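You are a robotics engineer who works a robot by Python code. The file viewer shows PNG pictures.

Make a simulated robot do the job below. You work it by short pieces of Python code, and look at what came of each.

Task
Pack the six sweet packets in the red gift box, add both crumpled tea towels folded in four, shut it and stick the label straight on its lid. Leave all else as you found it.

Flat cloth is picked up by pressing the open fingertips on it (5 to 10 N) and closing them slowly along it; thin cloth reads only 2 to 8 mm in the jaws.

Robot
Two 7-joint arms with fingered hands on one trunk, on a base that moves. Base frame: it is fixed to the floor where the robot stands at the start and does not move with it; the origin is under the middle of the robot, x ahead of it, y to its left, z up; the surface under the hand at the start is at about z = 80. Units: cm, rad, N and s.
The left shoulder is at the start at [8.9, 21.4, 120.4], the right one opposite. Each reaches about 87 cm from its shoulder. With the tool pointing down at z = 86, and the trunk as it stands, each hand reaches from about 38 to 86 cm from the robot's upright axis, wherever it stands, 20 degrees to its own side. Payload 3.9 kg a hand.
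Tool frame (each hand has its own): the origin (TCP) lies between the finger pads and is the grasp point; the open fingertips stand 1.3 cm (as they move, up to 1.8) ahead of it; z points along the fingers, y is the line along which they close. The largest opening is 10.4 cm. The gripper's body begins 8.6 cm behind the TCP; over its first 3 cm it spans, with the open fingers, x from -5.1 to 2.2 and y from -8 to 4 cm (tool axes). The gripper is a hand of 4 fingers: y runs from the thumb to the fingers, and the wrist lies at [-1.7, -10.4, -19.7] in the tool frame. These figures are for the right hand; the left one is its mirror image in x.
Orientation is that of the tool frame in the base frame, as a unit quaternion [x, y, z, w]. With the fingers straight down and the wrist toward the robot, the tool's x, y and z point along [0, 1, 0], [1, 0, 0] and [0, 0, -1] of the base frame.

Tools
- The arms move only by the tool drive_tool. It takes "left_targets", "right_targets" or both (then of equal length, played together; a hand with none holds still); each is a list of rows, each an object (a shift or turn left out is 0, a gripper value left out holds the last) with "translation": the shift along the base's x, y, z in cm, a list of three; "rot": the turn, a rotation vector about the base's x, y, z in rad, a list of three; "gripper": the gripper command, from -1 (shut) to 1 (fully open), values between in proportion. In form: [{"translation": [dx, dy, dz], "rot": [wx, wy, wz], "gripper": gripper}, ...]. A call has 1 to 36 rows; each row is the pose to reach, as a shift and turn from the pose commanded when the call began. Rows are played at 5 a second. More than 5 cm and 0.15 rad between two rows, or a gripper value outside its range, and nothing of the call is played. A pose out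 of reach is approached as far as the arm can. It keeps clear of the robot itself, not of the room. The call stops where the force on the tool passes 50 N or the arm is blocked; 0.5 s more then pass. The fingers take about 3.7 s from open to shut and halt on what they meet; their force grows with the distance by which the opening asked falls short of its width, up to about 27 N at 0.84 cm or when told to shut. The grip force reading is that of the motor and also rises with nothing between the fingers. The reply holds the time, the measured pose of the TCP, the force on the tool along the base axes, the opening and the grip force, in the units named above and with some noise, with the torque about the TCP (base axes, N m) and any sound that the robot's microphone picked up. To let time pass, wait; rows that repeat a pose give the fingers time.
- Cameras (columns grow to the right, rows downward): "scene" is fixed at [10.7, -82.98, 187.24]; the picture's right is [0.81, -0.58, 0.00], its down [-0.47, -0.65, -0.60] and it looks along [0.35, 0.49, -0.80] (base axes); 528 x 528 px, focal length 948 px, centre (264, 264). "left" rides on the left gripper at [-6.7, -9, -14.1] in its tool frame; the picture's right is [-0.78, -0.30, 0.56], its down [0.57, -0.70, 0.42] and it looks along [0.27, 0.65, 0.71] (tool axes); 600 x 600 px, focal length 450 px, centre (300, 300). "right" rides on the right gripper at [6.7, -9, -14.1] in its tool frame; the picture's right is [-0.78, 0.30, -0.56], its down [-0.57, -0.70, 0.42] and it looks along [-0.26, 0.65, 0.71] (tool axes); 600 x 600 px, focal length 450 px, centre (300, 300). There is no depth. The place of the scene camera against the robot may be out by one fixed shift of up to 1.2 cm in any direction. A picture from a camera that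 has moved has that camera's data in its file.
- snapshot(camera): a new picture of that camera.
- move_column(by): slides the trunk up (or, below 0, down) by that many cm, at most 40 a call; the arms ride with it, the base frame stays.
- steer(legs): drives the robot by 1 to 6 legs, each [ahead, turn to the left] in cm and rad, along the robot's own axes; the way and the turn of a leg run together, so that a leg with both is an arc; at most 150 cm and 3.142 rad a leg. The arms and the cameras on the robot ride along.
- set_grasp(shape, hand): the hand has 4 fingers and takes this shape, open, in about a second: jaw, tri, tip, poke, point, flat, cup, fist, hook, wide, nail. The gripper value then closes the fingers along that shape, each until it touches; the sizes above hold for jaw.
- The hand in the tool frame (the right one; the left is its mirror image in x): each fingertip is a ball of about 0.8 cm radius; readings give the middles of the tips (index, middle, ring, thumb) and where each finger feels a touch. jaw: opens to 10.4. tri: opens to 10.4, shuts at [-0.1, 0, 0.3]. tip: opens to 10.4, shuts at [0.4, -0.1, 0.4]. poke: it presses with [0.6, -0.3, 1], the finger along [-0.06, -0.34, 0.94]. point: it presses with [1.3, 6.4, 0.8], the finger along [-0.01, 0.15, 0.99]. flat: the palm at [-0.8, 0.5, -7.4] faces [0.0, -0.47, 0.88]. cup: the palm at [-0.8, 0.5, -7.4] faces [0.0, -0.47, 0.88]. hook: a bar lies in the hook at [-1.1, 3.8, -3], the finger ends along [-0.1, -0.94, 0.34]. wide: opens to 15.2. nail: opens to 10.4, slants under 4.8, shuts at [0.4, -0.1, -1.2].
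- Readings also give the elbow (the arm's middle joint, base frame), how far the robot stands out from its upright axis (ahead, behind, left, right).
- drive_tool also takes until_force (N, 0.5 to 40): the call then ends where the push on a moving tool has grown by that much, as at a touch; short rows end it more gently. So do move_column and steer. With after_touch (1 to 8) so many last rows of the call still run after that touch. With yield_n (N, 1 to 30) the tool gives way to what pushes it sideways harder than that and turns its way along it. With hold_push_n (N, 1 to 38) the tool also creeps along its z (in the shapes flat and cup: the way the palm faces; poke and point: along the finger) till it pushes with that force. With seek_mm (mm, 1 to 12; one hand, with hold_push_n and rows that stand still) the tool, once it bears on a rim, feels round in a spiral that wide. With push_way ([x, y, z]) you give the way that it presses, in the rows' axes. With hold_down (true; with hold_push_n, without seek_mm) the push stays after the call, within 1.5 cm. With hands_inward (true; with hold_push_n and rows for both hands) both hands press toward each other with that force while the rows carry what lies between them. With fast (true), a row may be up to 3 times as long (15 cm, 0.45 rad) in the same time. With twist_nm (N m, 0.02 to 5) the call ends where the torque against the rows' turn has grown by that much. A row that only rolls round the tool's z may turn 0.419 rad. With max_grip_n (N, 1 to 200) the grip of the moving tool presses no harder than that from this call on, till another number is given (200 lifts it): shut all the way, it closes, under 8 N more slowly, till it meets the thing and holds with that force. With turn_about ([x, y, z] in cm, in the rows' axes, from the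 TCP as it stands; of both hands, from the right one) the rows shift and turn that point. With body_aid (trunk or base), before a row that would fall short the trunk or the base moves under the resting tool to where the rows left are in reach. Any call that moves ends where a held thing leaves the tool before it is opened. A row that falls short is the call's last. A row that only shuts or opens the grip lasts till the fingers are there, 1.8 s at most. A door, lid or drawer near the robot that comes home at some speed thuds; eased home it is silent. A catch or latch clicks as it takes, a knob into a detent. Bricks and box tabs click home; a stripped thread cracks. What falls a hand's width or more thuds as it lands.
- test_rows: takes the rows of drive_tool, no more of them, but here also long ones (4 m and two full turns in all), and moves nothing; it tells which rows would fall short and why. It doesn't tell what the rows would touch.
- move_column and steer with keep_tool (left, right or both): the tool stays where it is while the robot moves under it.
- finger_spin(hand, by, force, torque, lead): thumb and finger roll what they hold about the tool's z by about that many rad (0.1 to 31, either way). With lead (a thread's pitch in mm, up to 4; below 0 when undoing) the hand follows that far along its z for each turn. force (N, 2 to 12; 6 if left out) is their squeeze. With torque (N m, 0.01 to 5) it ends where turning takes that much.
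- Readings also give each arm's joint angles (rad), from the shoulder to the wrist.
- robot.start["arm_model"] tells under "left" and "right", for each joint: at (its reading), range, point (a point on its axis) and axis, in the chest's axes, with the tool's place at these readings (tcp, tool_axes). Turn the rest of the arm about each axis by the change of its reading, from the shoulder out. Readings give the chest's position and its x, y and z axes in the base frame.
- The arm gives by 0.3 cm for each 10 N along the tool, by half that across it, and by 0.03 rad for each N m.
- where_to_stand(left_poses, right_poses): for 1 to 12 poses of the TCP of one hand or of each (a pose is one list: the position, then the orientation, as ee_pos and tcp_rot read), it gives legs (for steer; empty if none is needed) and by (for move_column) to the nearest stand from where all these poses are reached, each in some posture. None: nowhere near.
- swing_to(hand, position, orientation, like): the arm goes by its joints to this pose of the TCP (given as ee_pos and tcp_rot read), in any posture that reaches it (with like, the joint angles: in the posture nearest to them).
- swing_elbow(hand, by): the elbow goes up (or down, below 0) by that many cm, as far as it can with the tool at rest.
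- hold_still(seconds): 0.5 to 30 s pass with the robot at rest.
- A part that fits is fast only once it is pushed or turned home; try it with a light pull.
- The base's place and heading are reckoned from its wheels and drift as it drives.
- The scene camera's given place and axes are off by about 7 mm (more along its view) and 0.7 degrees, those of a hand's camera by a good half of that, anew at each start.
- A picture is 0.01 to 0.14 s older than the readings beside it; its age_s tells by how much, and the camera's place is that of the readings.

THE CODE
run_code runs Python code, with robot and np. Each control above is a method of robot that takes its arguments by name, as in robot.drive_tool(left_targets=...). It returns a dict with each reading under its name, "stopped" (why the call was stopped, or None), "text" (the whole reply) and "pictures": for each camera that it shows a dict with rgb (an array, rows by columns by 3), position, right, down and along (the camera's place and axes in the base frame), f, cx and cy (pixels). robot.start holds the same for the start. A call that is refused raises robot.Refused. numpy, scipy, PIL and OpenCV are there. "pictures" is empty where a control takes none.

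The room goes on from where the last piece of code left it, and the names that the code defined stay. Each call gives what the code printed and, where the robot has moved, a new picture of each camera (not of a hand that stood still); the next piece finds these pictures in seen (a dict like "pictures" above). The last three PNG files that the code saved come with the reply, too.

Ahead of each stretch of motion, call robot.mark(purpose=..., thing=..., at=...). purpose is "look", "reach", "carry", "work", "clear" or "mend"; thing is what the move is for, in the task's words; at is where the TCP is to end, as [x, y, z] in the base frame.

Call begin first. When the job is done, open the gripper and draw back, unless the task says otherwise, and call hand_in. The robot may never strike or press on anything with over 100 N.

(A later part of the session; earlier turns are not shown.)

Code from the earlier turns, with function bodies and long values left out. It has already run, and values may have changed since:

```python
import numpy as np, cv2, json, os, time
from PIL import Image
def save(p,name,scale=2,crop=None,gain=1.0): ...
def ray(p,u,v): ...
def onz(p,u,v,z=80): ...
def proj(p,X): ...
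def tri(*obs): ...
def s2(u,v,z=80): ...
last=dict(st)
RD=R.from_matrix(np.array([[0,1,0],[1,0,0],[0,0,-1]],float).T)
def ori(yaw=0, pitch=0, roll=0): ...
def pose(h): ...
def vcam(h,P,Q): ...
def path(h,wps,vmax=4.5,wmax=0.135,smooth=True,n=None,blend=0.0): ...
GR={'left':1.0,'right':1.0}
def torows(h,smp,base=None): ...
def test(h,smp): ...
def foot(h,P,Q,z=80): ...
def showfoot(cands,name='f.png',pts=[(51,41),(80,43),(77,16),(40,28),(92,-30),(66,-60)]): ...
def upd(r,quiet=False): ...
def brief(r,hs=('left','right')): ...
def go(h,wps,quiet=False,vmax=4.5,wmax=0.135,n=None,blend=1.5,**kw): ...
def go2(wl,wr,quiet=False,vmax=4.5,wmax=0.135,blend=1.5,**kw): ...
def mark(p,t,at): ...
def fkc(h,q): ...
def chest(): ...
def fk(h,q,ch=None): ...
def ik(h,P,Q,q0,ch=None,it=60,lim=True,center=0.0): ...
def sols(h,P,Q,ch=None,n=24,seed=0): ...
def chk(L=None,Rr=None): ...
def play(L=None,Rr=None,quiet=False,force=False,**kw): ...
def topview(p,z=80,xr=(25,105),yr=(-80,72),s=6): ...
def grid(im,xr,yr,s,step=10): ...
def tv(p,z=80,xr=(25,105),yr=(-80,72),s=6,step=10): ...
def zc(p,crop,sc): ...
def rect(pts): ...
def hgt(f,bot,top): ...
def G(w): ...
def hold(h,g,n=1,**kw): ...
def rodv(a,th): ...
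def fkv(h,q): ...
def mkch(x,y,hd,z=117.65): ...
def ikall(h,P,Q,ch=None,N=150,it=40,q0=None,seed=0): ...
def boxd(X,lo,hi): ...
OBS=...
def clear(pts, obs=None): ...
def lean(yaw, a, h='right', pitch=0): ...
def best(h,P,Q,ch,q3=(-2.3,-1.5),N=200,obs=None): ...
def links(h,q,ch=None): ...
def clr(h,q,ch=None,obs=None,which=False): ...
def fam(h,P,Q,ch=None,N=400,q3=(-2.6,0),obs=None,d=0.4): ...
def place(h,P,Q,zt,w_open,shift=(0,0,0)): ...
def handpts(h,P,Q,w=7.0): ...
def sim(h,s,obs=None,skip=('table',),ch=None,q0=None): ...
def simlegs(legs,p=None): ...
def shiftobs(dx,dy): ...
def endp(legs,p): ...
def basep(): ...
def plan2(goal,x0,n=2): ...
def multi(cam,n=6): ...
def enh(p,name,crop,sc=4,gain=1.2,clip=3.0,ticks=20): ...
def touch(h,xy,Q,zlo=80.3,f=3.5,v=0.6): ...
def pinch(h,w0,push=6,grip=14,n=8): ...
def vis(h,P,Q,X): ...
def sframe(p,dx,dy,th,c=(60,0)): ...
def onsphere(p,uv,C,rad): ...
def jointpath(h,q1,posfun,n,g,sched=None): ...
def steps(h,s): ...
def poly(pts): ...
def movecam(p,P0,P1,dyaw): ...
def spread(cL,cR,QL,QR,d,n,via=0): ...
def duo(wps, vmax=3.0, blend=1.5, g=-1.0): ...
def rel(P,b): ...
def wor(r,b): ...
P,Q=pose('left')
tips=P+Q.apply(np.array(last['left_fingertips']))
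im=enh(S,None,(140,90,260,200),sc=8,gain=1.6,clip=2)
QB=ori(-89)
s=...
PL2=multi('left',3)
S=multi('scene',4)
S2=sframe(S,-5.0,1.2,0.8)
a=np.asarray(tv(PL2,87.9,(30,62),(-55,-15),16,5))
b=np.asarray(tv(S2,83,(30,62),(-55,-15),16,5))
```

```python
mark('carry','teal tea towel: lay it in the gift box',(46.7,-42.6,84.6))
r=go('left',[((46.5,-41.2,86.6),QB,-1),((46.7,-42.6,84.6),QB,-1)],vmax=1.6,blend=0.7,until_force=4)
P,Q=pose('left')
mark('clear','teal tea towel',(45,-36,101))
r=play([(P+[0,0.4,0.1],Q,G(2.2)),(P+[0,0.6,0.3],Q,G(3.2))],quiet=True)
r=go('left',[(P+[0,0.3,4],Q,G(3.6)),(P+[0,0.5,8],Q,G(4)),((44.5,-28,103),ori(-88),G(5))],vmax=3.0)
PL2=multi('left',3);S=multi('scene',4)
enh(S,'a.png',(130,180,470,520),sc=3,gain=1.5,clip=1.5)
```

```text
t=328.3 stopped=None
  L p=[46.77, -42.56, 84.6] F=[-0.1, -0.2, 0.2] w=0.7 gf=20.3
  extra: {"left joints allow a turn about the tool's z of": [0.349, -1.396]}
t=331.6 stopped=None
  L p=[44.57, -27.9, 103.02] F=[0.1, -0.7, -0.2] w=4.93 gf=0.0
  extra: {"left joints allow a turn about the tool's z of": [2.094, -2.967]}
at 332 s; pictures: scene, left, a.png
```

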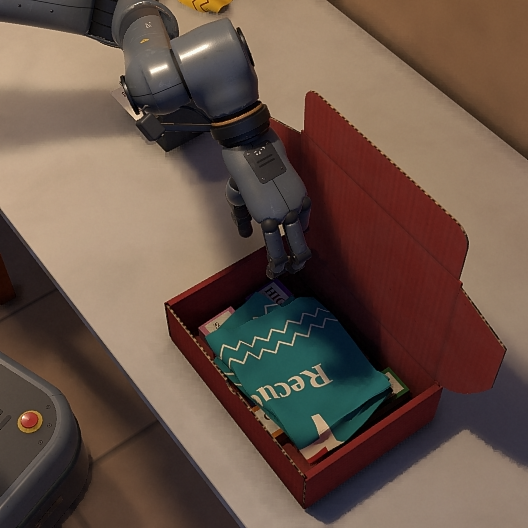

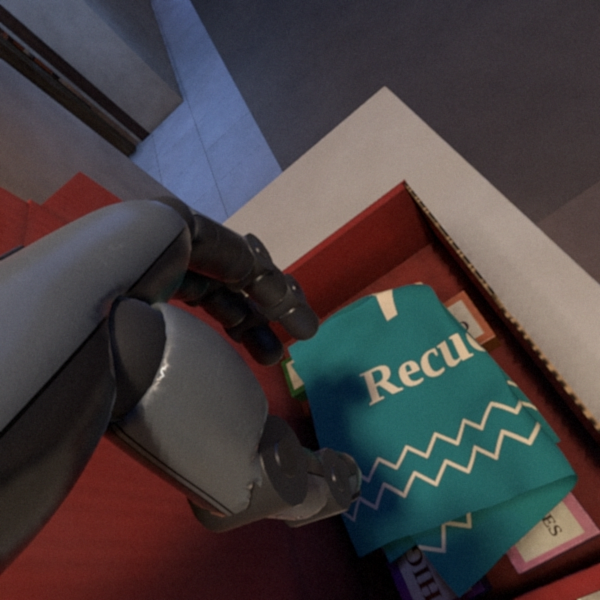

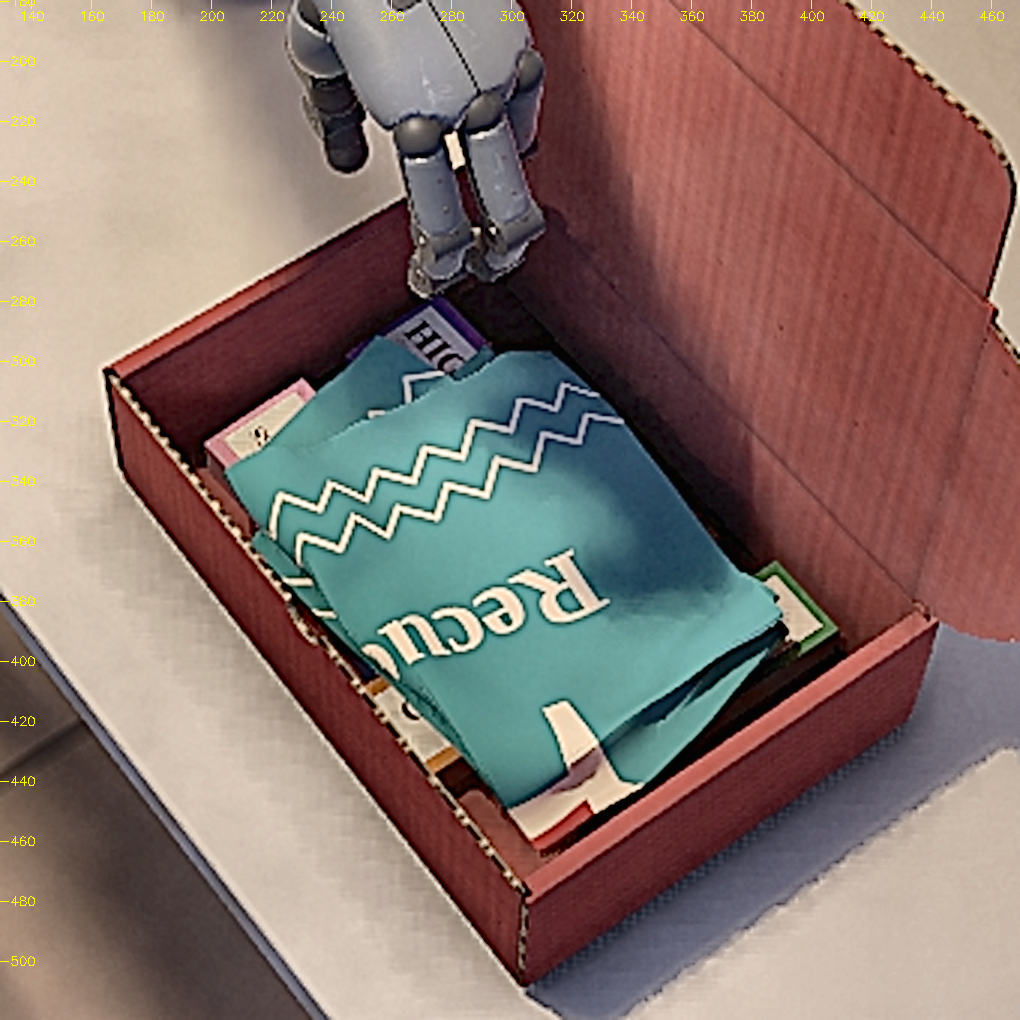

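```python
PL2=multi('left',6);S=multi('scene',8)
S2=sframe(S,-5.0,0.3,0.8)
a=np.asarray(tv(PL2,83.3,(32,60),(-52,-17),20,5));b=np.asarray(tv(S2,83.3,(32,60),(-52,-17),20,5))
ab=np.hstack([a,b]);ab=(255*(ab/255.)**(1/1.4)).astype(np.uint8)
Image.fromarray(ab).save('t.png')
enh(PL2,'b.png',(270,260,600,600),sc=3,gain=1.5,clip=2)
```

```text
at 332 s; pictures: t.png, b.png
```

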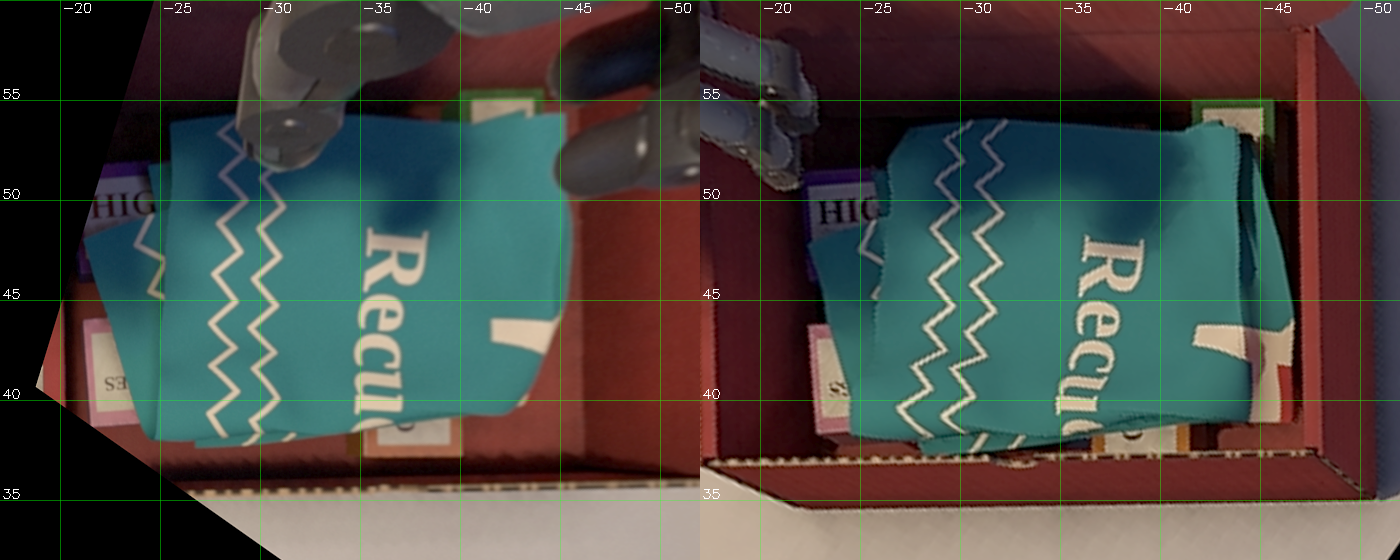

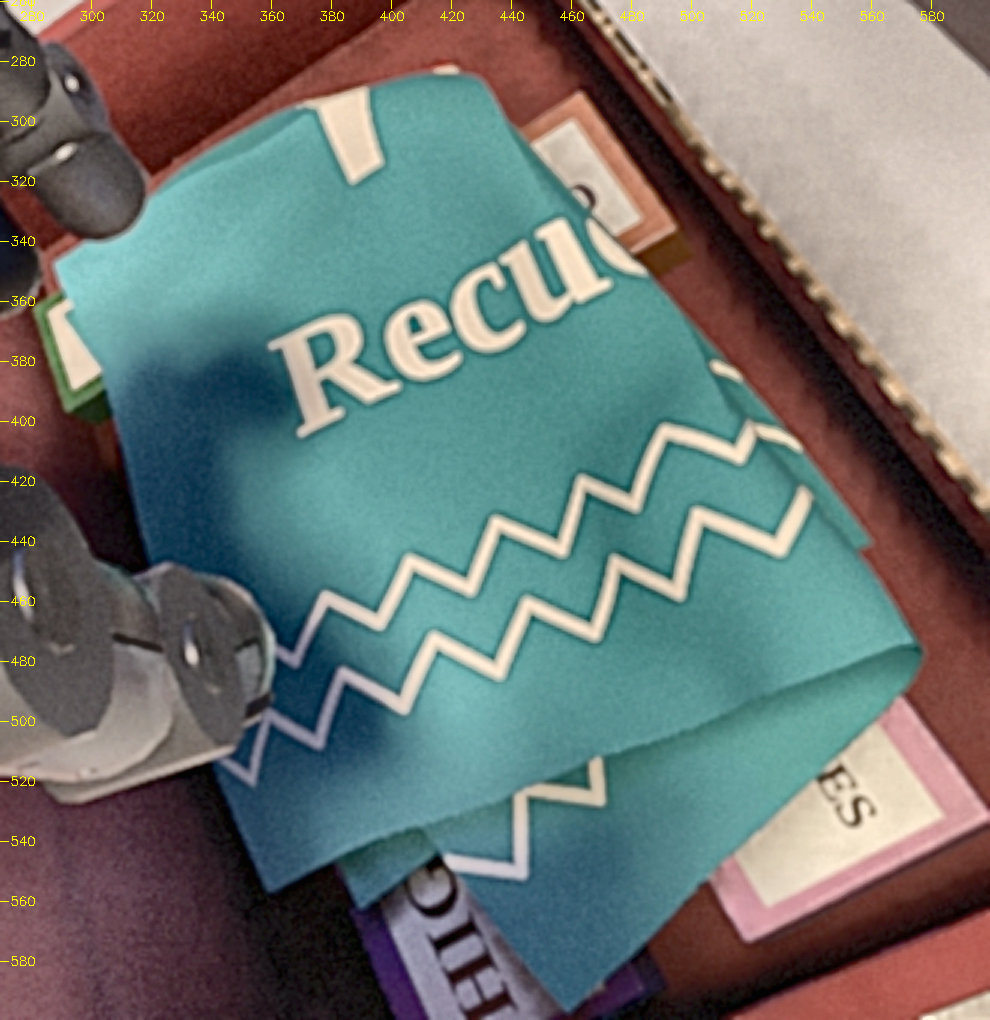

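```python
for nm,uv,z in [('B',(459,596),82.5),('A',(359,556),83.2),('C',(390,562),82.6),('Bedge',(412,537),83),('fold',(576,477),83.5)]: print(nm,onz(PL2,*uv,z).round(1))
mark('mend','teal tea towel: straighten the slipped corner',(47,-22.8,83.5))
r=upd(robot.set_grasp(shape='poke',hand='left'));print(last['left_fingertips'],last['left_gripper_width'])
QK=ori(-88,-15,20)
tip=np.array(last['left_fingertips'][0])
print(QK.apply(np.array(last['left_fingertips']))-QK.apply(tip))
T0=np.array([46.6,-22.9,91.0])-QK.apply(tip)
s=path('left',[(T0,QK,1.0)],vmax=3)
print(test('left',s));sim('left',s,skip=('table','box'))
for c in [(46.6,-22.9,83.3),(51.2,-24.5,83.3)]:
    s2=[(np.array(c)-QK.apply(tip),QK,1.0)];sim('left',s2,skip=('table','box'));print(robot.test_rows(left_targets=torows('left',s2))['text'][:100])
```

```text
B [ 48.3 -21.2  82.5]
A [ 53.9 -25.6  83.2]
C [ 52.  -24.5  82.6]
Bedge [ 49.6 -25.3  83. ]
fold [ 38.1 -24.5  83.5]
t=333.2 stopped=None
  L p=[44.57, -27.95, 102.99] F=[0.0, -0.5, -0.1] w=0.0 gf=0.1
  R p=[-25.49, -30.84, 97.95] F=[-0.2, 0.6, 0.0] w=4.93 gf=0.1
[[-0.55, -0.74, 0.0], [1.12, -0.33, -4.35], [3.07, -0.68, -5.1], [-1.77, 0.37, -3.41]] 0.0
[[ 0.    0.   -0.  ]
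 [ 0.14 -1.6   4.39]
 [ 1.71 -1.56  5.81]
 [-2.25 -1.87  2.4 ]]
every row is in reach
left fingertips at the last pose, as now bent (base frame): [[46.5, -22.9, 91.0], [46.7, -24.6, 95.4], [48.2, -24.5, 96.8], [44.3, -24.7, 93.4]]
sim: n=6 ikfail=0 arm 5.8 (lid4 row 0) hand 4.7 (lid row 5) qend=[ 0.64  0.94 -0.68  1.9   0.69 -1.5   0.34]
sim: n=1 ikfail=0 arm 7.4 (box4 row 0) hand 4.7 (lid row 0) qend=[ 0.55  0.87 -0.75  1.8   0.56 -1.36  0.34]
every row is in reach
left fingertips at the last pose, as now bent (base frame): [[46.5, -22.9, 83.
sim: n=1 ikfail=0 arm 3.3 (lid4 row 0) hand 0.1 (lid row 0) qend=[ 0.59  0.86 -0.72  1.66  0.62 -1.29  0.23]
every row is in reach
left fingertips at the last pose, as now bent (base frame): [[51.1, -24.5, 83.
at 333 s; pictures: scene, left
```

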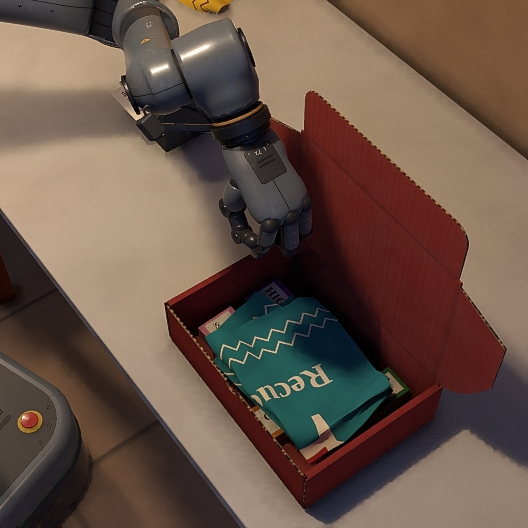

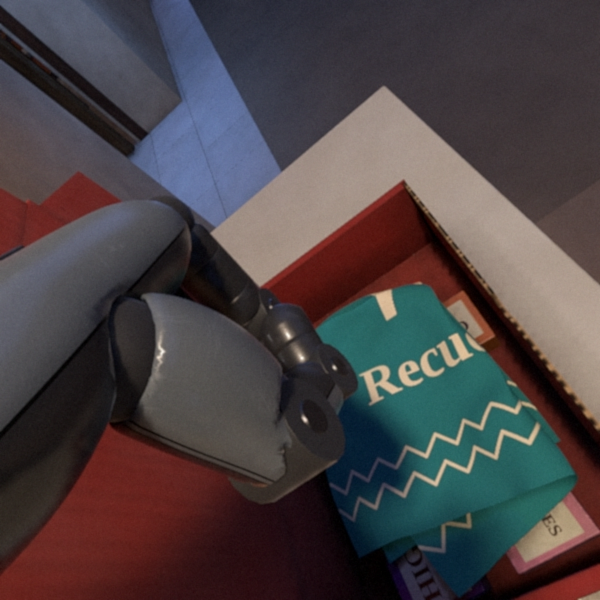

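```python
GR['left']=1.0
QK=ori(-88,-18,20)
tp=lambda c:np.array(c,float)-QK.apply(tip)
mark('mend','teal tea towel: straighten the slipped corner',tp((47.4,-23.3,83.2)))
r=go('left',[(tp((47.0,-24.2,92)),QK,1.0),(tp((47.4,-23.4,86.5)),QK,1.0)],vmax=3,wmax=0.1)
PL3=multi('left',4);S=multi('scene',4)
print(last['left_fingertips'])
im=enh(PL3,None,(220,280,520,580),sc=3,gain=1.6,clip=2)
for c,col in [((47.4,-23.3,82.4),(0,255,0)),((48.3,-21.2,82.5),(255,0,0)),((53.9,-25.6,83.2),(255,0,255))]:
    u,v=proj(PL3,np.array(c))[:2];cv2.circle(im,(int((u-220+0.5)*3),int((v-280+0.5)*3)),8,col,2)
Image.fromarray(im).save('b.png')
enh(S,'a.png',(170,190,370,390),sc=5,gain=1.6,clip=1.5)
```

```text
t=335.3 stopped=None
  L p=[47.94, -24.14, 86.47] F=[0.0, -0.7, 0.0] w=0.0 gf=0.1
  extra: {"left joints allow a turn about the tool's z of": [1.92, -2.443]}
[[-0.76, 0.11, 0.38], [1.09, -0.34, -4.47], [3.01, -0.73, -5.39], [-0.76, -0.36, -4.03]]
at 335 s; pictures: scene, left, b.png, a.png
```

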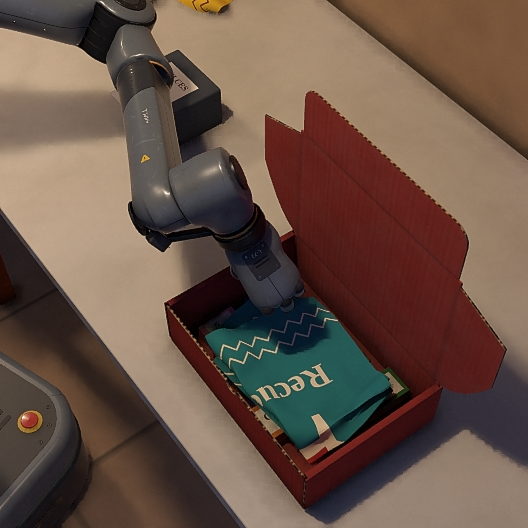

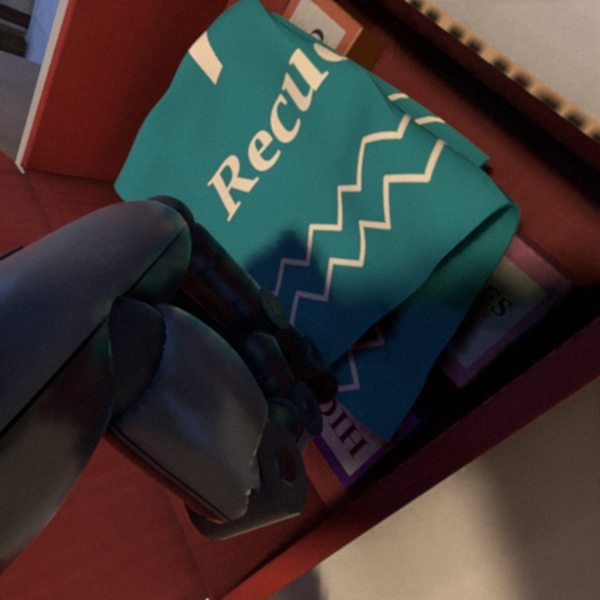

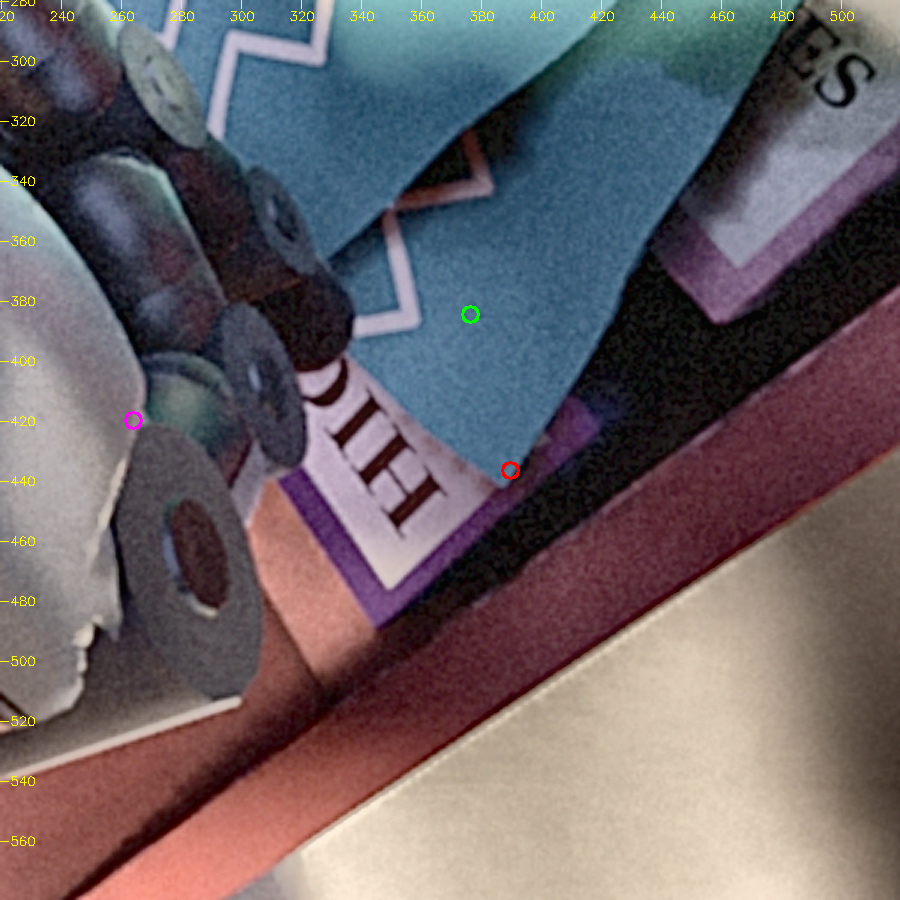

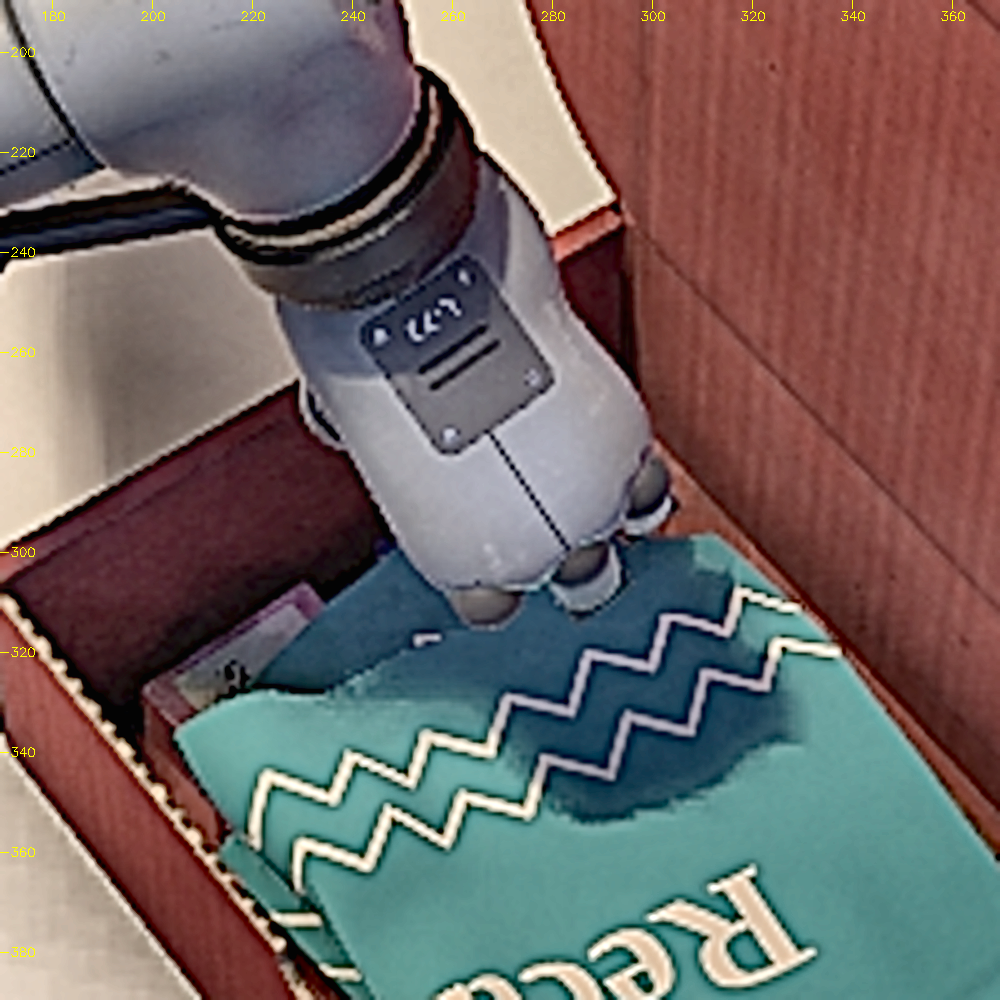

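```python
tip=np.array(last['left_fingertips'][0])
r=go('left',[(tp((47.5,-23.1,84.4)),QK,1.0),(tp((47.5,-23.1,82.3)),QK,1.0)],vmax=0.6,until_force=1.8,blend=0.3)
P,Q=pose('left');print('tip',P+Q.apply(np.array(last['left_fingertips'][0])))
rows=[dict(translation=[4.2*t,-1.0*t-0.5*t*t,0],gripper=1.0) for t in np.linspace(0,1,9)]
r=robot.drive_tool(left_targets=rows,hold_push_n=2.5,push_way=[0,0,-1]);upd(r)
PL3=multi('left',4);S=multi('scene',4)
enh(PL3,'b.png',(100,0,600,560),sc=2,gain=1.7,clip=2)
```

```text
t=337.2 stopped=stopped in row 7 (left hand): the force on the tool changed by as much as was asked; the commanded pose now lies on the row's line, as far along as the tool got
  L p=[48.06, -23.17, 84.39] F=[-0.1, -0.7, 0.6] w=0.0 gf=0.0
  extra: {"left joints allow a turn about the tool's z of": [1.92, -1.396], 'stopped in row 7 (left hand)': "the force on the tool changed by as much as was asked; the commanded pose now lies on the row's line, as far along as the tool got"}
tip [ 47.38 -23.05  83.9 ]
t=339.5 stopped=None
  L p=[52.22, -24.69, 84.26] F=[-0.9, -0.2, 2.3] w=0.0 gf=0.0
  R p=[-25.51, -30.83, 97.95] F=[-0.1, 0.8, -0.4] w=4.93 gf=0.0
  extra: {'left_touch': [[-1.11, 0.02, 1.1], None, None, None], "left joints allow a turn about the tool's z of": [1.396, -2.269]}
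at 340 s; pictures: scene, left, b.png
```

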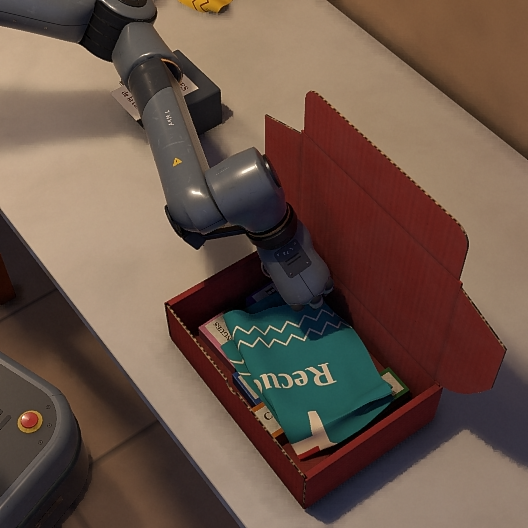

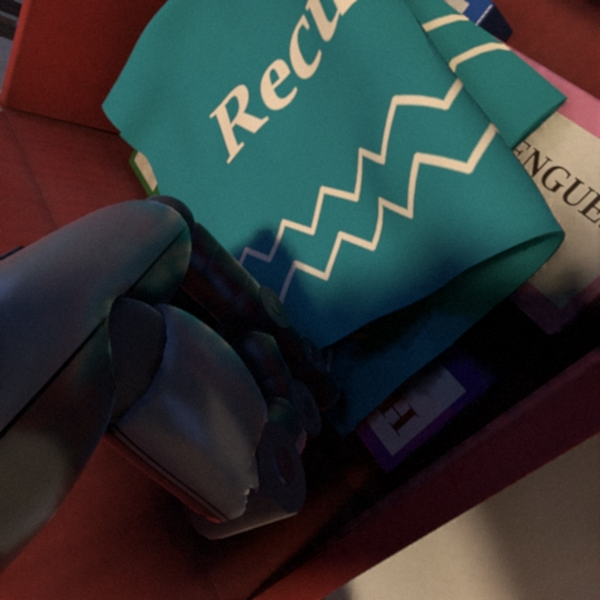

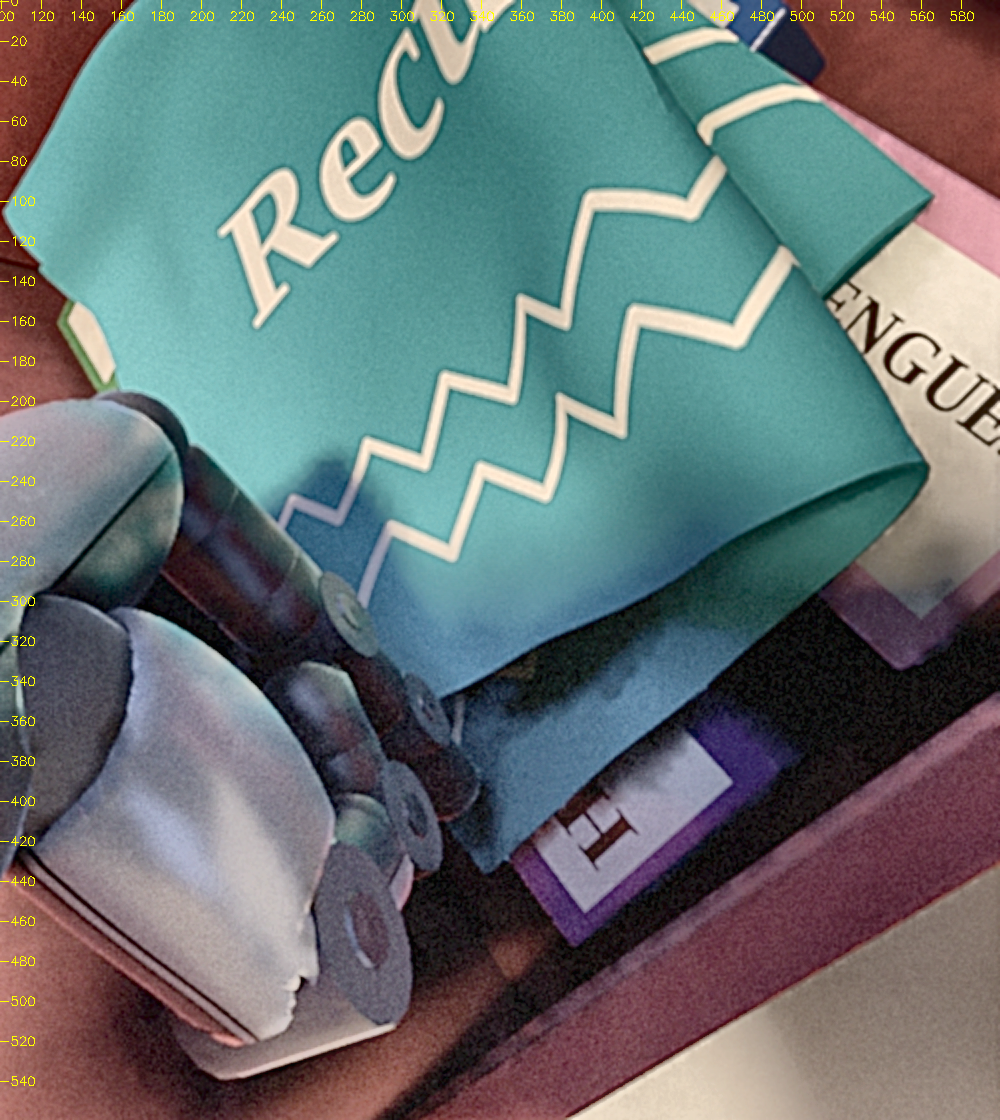

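```python
P,Q=pose('left')
mark('clear','teal tea towel',(44,-19,102))
r=go('left',[(P+[-0.3,0.2,3],Q,1.0),(P+[-2.5,0.5,9],Q,1.0),((44,-19,102),ori(-88,-12,5),1.0)],vmax=3.5)
PL2=multi('left',6);S=multi('scene',8)
S2=sframe(S,-5.0,0.3,0.8)
a=np.asarray(tv(PL2,83.5,(32,60),(-52,-17),20,5));b=np.asarray(tv(S2,83.5,(32,60),(-52,-17),20,5))
ab=np.hstack([a,b]);ab=(255*(ab/255.)**(1/1.4)).astype(np.uint8)
Image.fromarray(ab).save('t.png')
enh(S,'a.png',(170,240,450,500),sc=4,gain=1.6,clip=1.5)
```

```text
t=341.6 stopped=None
  L p=[44.08, -18.98, 101.91] F=[0.0, -0.6, -0.2] w=0.0 gf=0.1
  extra: {"left joints allow a turn about the tool's z of": [3.316, -2.793]}
at 342 s; pictures: scene, left, t.png, a.png
```

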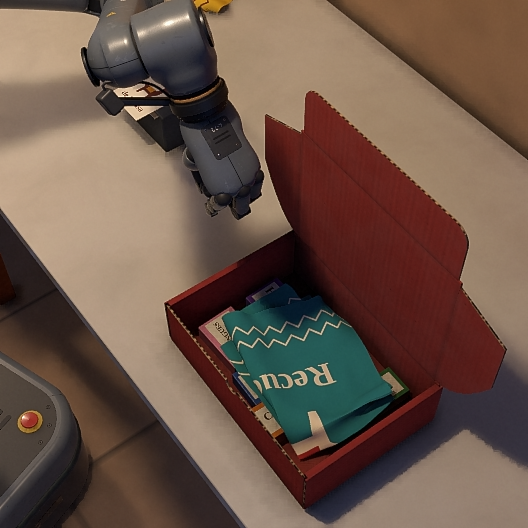

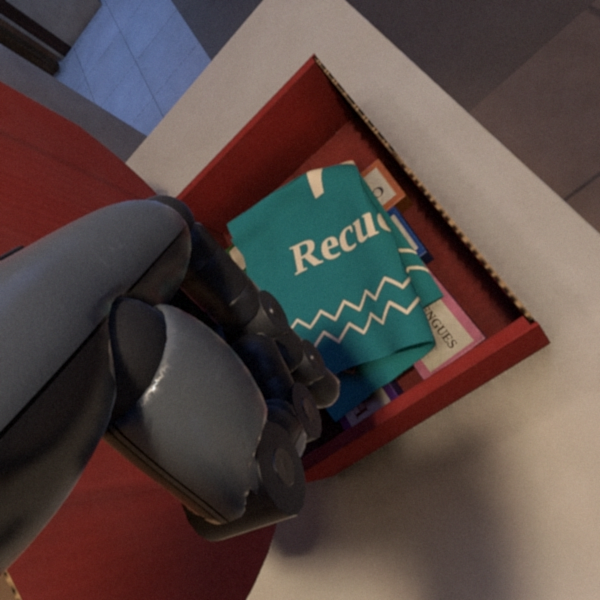

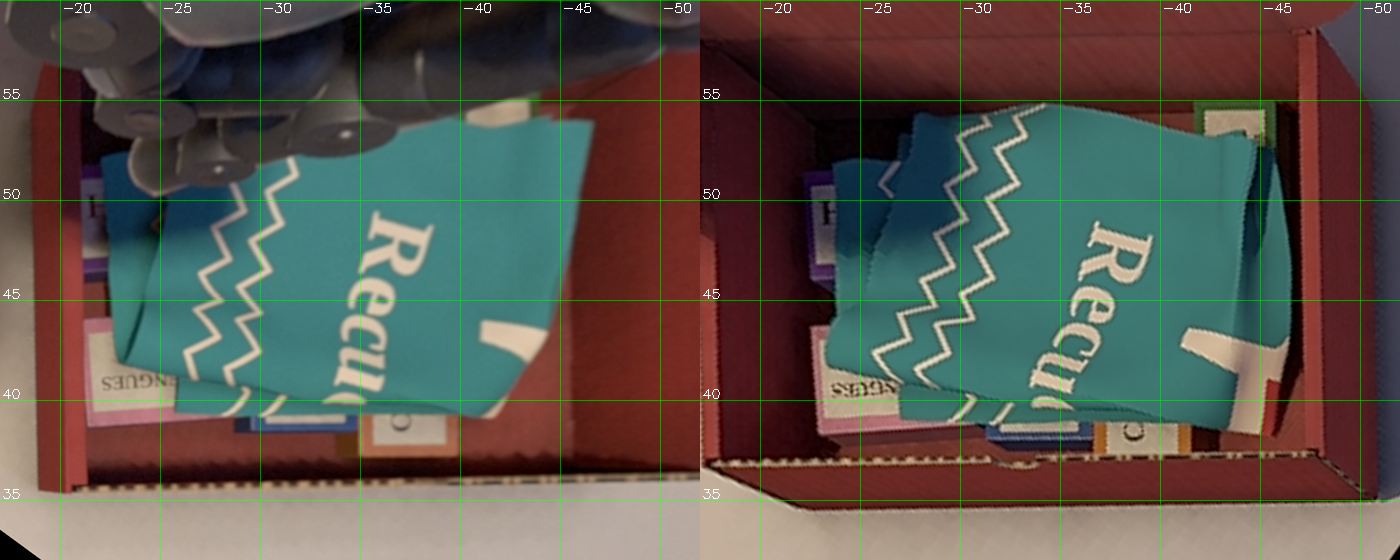

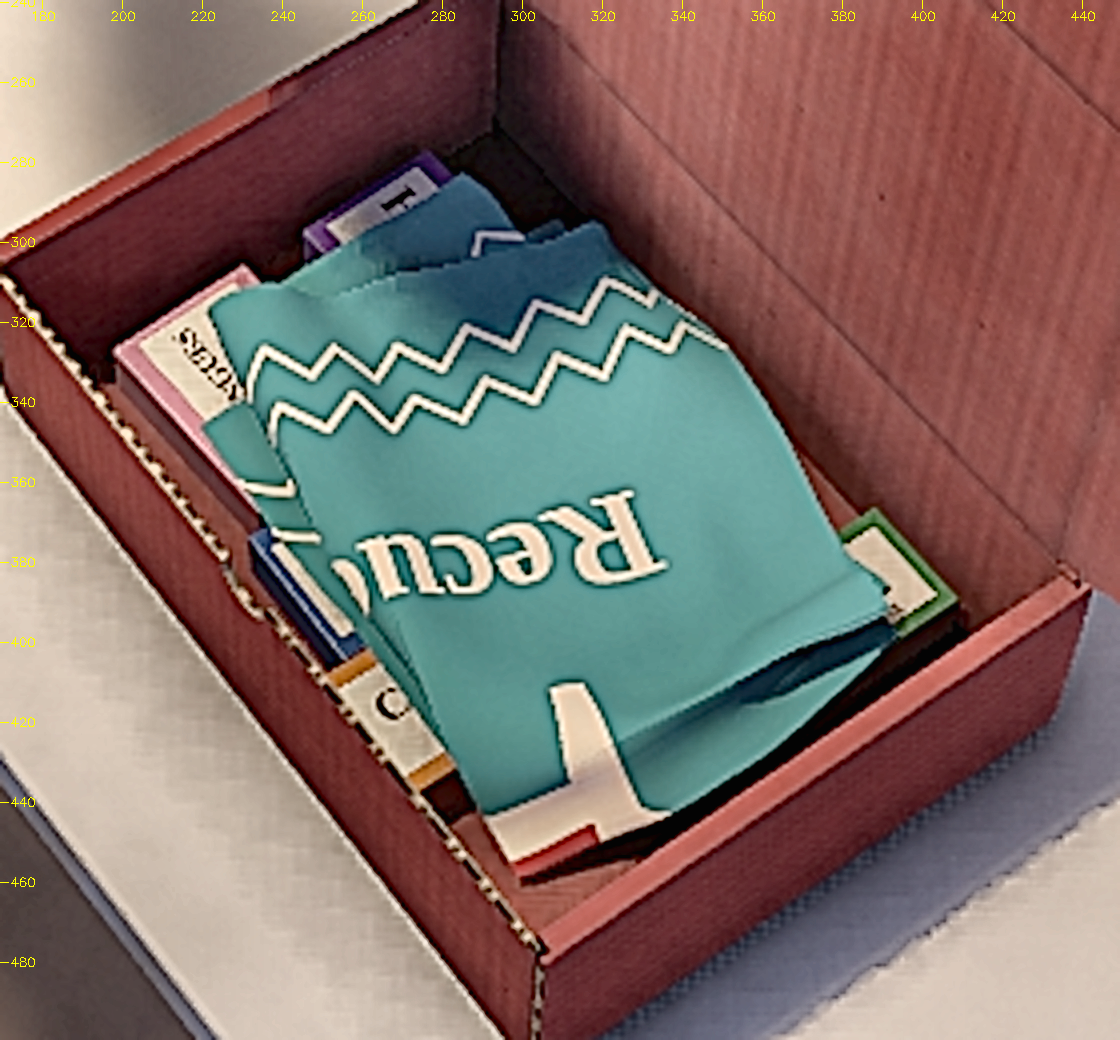

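```python
mark('reach','yellow tea towel',(47,62,102))
r=upd(robot.set_grasp(shape='tri',hand='left'),True);GR['left']=1.0
r=upd(robot.steer(legs=[[-26.5,0],[3.5,1.24]]));print(r['stopped'],basep())
for h in('left','right'): print(pose(h)[0],(pose(h)[1]*RD.inv()).as_euler('ZYX',degrees=True),last[h+'_joint angles'])
YL0=multi('left',4);YR0=multi('right',4)
```

```text
t=347.6 stopped=None
  L p=[46.89, 70.96, 101.89] F=[0.7, -0.2, 0.0] w=9.5 gf=0.1
  R p=[34.41, 1.52, 97.92] F=[-0.4, 0.5, -0.4] w=4.93 gf=0.2
None (np.float64(-5.93), np.float64(44.53), np.float64(0.03590611432881154))
[ 46.89  70.96 101.89] [-17.75  12.11   4.87] [0.581, 1.051, -0.325, 2.138, 1.075, -1.662, 0.456]
[34.41  1.52 97.92] [23.92 -0.06 -0.1 ] [-0.405, 0.836, 0.705, 2.32, 1.326, -1.503, -0.222]
at 349 s; pictures: scene, right, left
```

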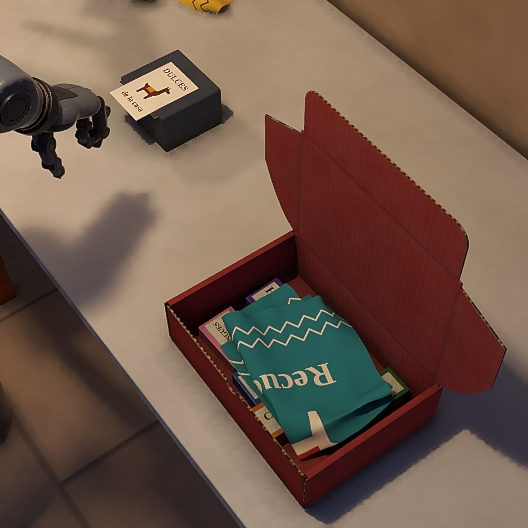

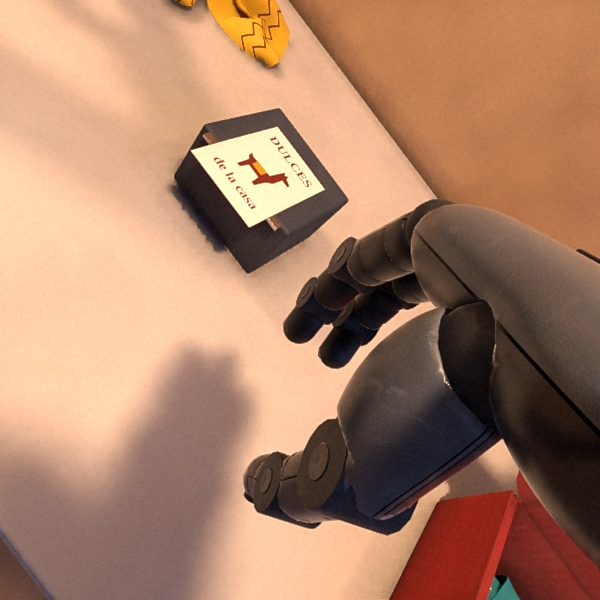

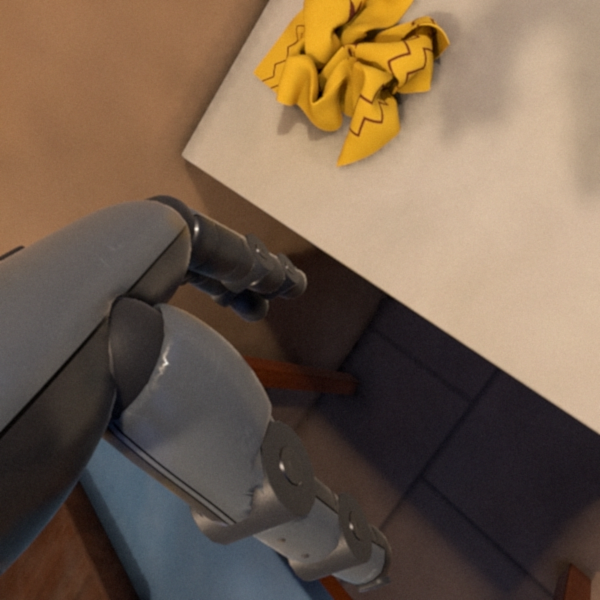

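```python
wl=[((60,60,97),ori(-18,-10,0),G(5))]
wr=[((46,20,100),ori(28,-5,0),G(5)),((59,37,98),ori(35,-10,0),G(5))]
n=11
sl=path('left',wl,n=n);sr=path('right',wr,n=n)
print(chk(sl,sr)[1][:200]);sim('left',sl);sim('right',sr)
mark('reach','yellow tea towel: its corners',(60,60,97))
r=play(sl,sr)
YL1=multi('left',5);YR1=multi('right',5)
a=np.asarray(tv(YL1,81,(60,96),(30,68),18,5));b=np.asarray(tv(YR1,81,(60,96),(30,68),18,5))
Image.fromarray(np.hstack([a,b])).save('t.png')
```

```text
every row is in reach
left fingertips at the last pose, as now bent (base frame): [[64.9, 57.2, 95.7], [65.9, 59.3, 95.6], [61.1, 62.8, 102.4], [54.3, 61.8, 97.9]]
right fingertips at the last pose, a
sim: n=11 ikfail=0 arm 25.3 (table0 row 10) hand 27.3 (wall row 10) qend=[ 0.93  0.67 -0.66  1.58  0.9  -1.47  0.45]
sim: n=11 ikfail=0 arm 21.8 (table0 row 7) hand 11.1 (holder row 6) qend=[ 0.97  0.68 -0.69  1.62  1.02 -1.45  0.3 ]
t=354.0 stopped=None
  L p=[59.98, 60.0, 97.03] F=[0.4, -0.3, -0.1] w=4.9 gf=0.1
  R p=[58.96, 36.99, 98.06] F=[-0.9, 0.3, -0.3] w=4.93 gf=0.0
  extra: {"left joints allow a turn about the tool's z of": [1.396, -2.094], "right joints allow a turn about the tool's z of": [2.269, -1.396]}
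at 354 s; pictures: scene, right, left, t.png
```

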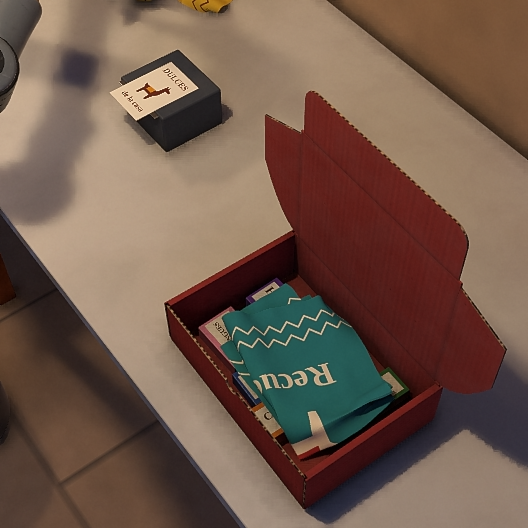

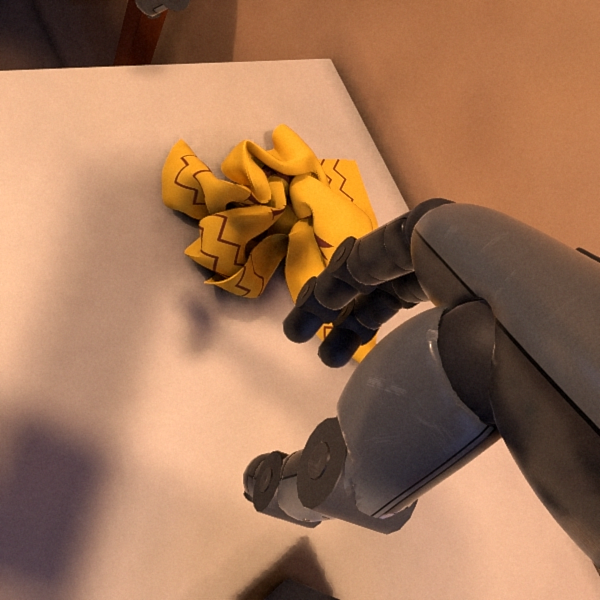

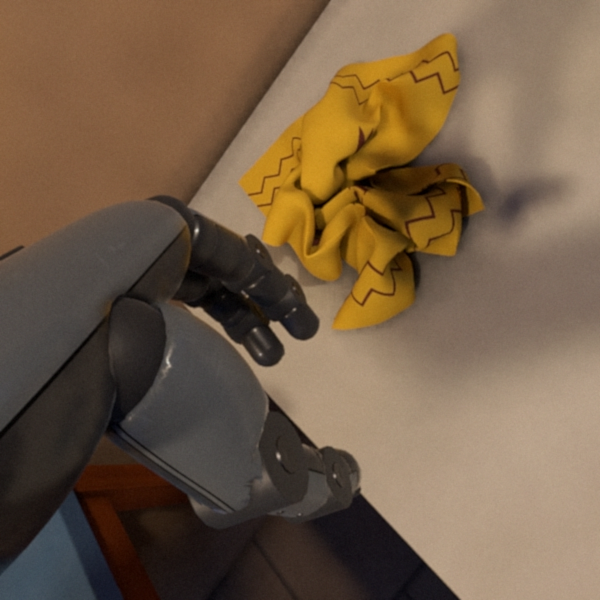

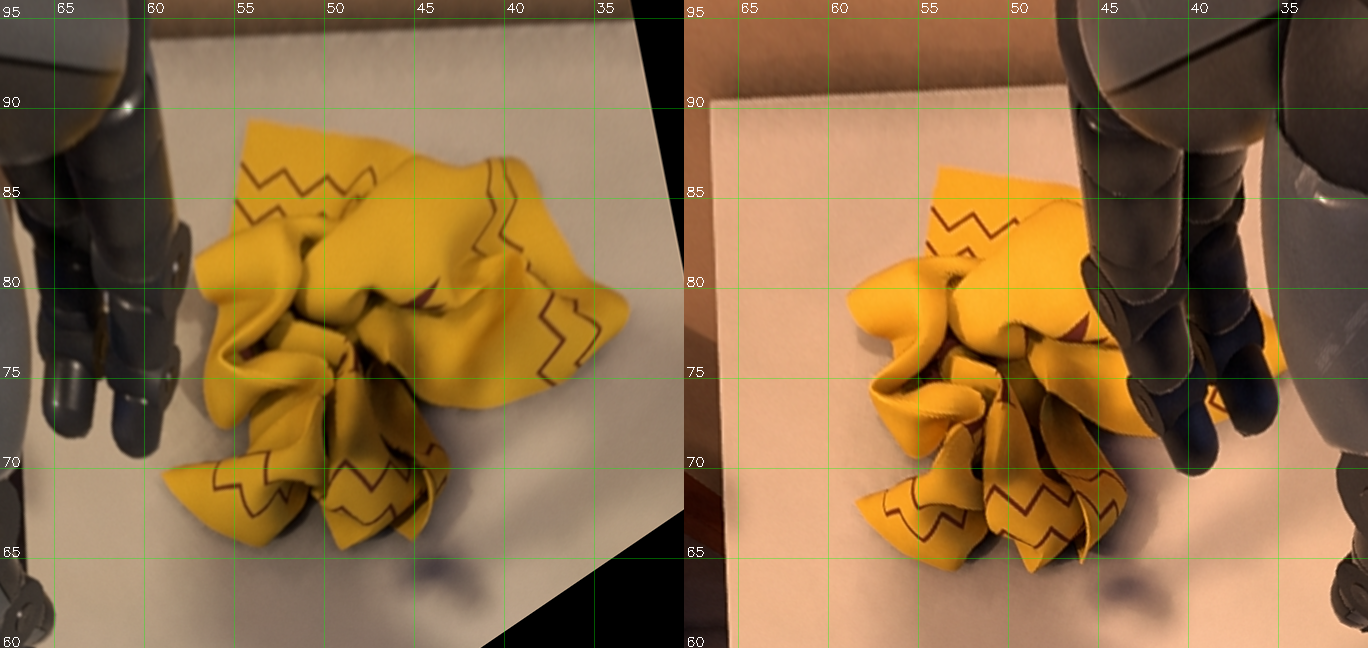

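```python
enh(YL1,'a.png',(225,20,505,345),sc=4,gain=1.3,clip=2.5)
enh(YR1,'b.png',(150,110,390,330),sc=5,gain=1.3,clip=2.5)
enh(YL0,'c.png',(240,0,470,180),sc=5,gain=1.3,clip=2.5)
```

```text
at 354 s; pictures: a.png, b.png, c.png
```

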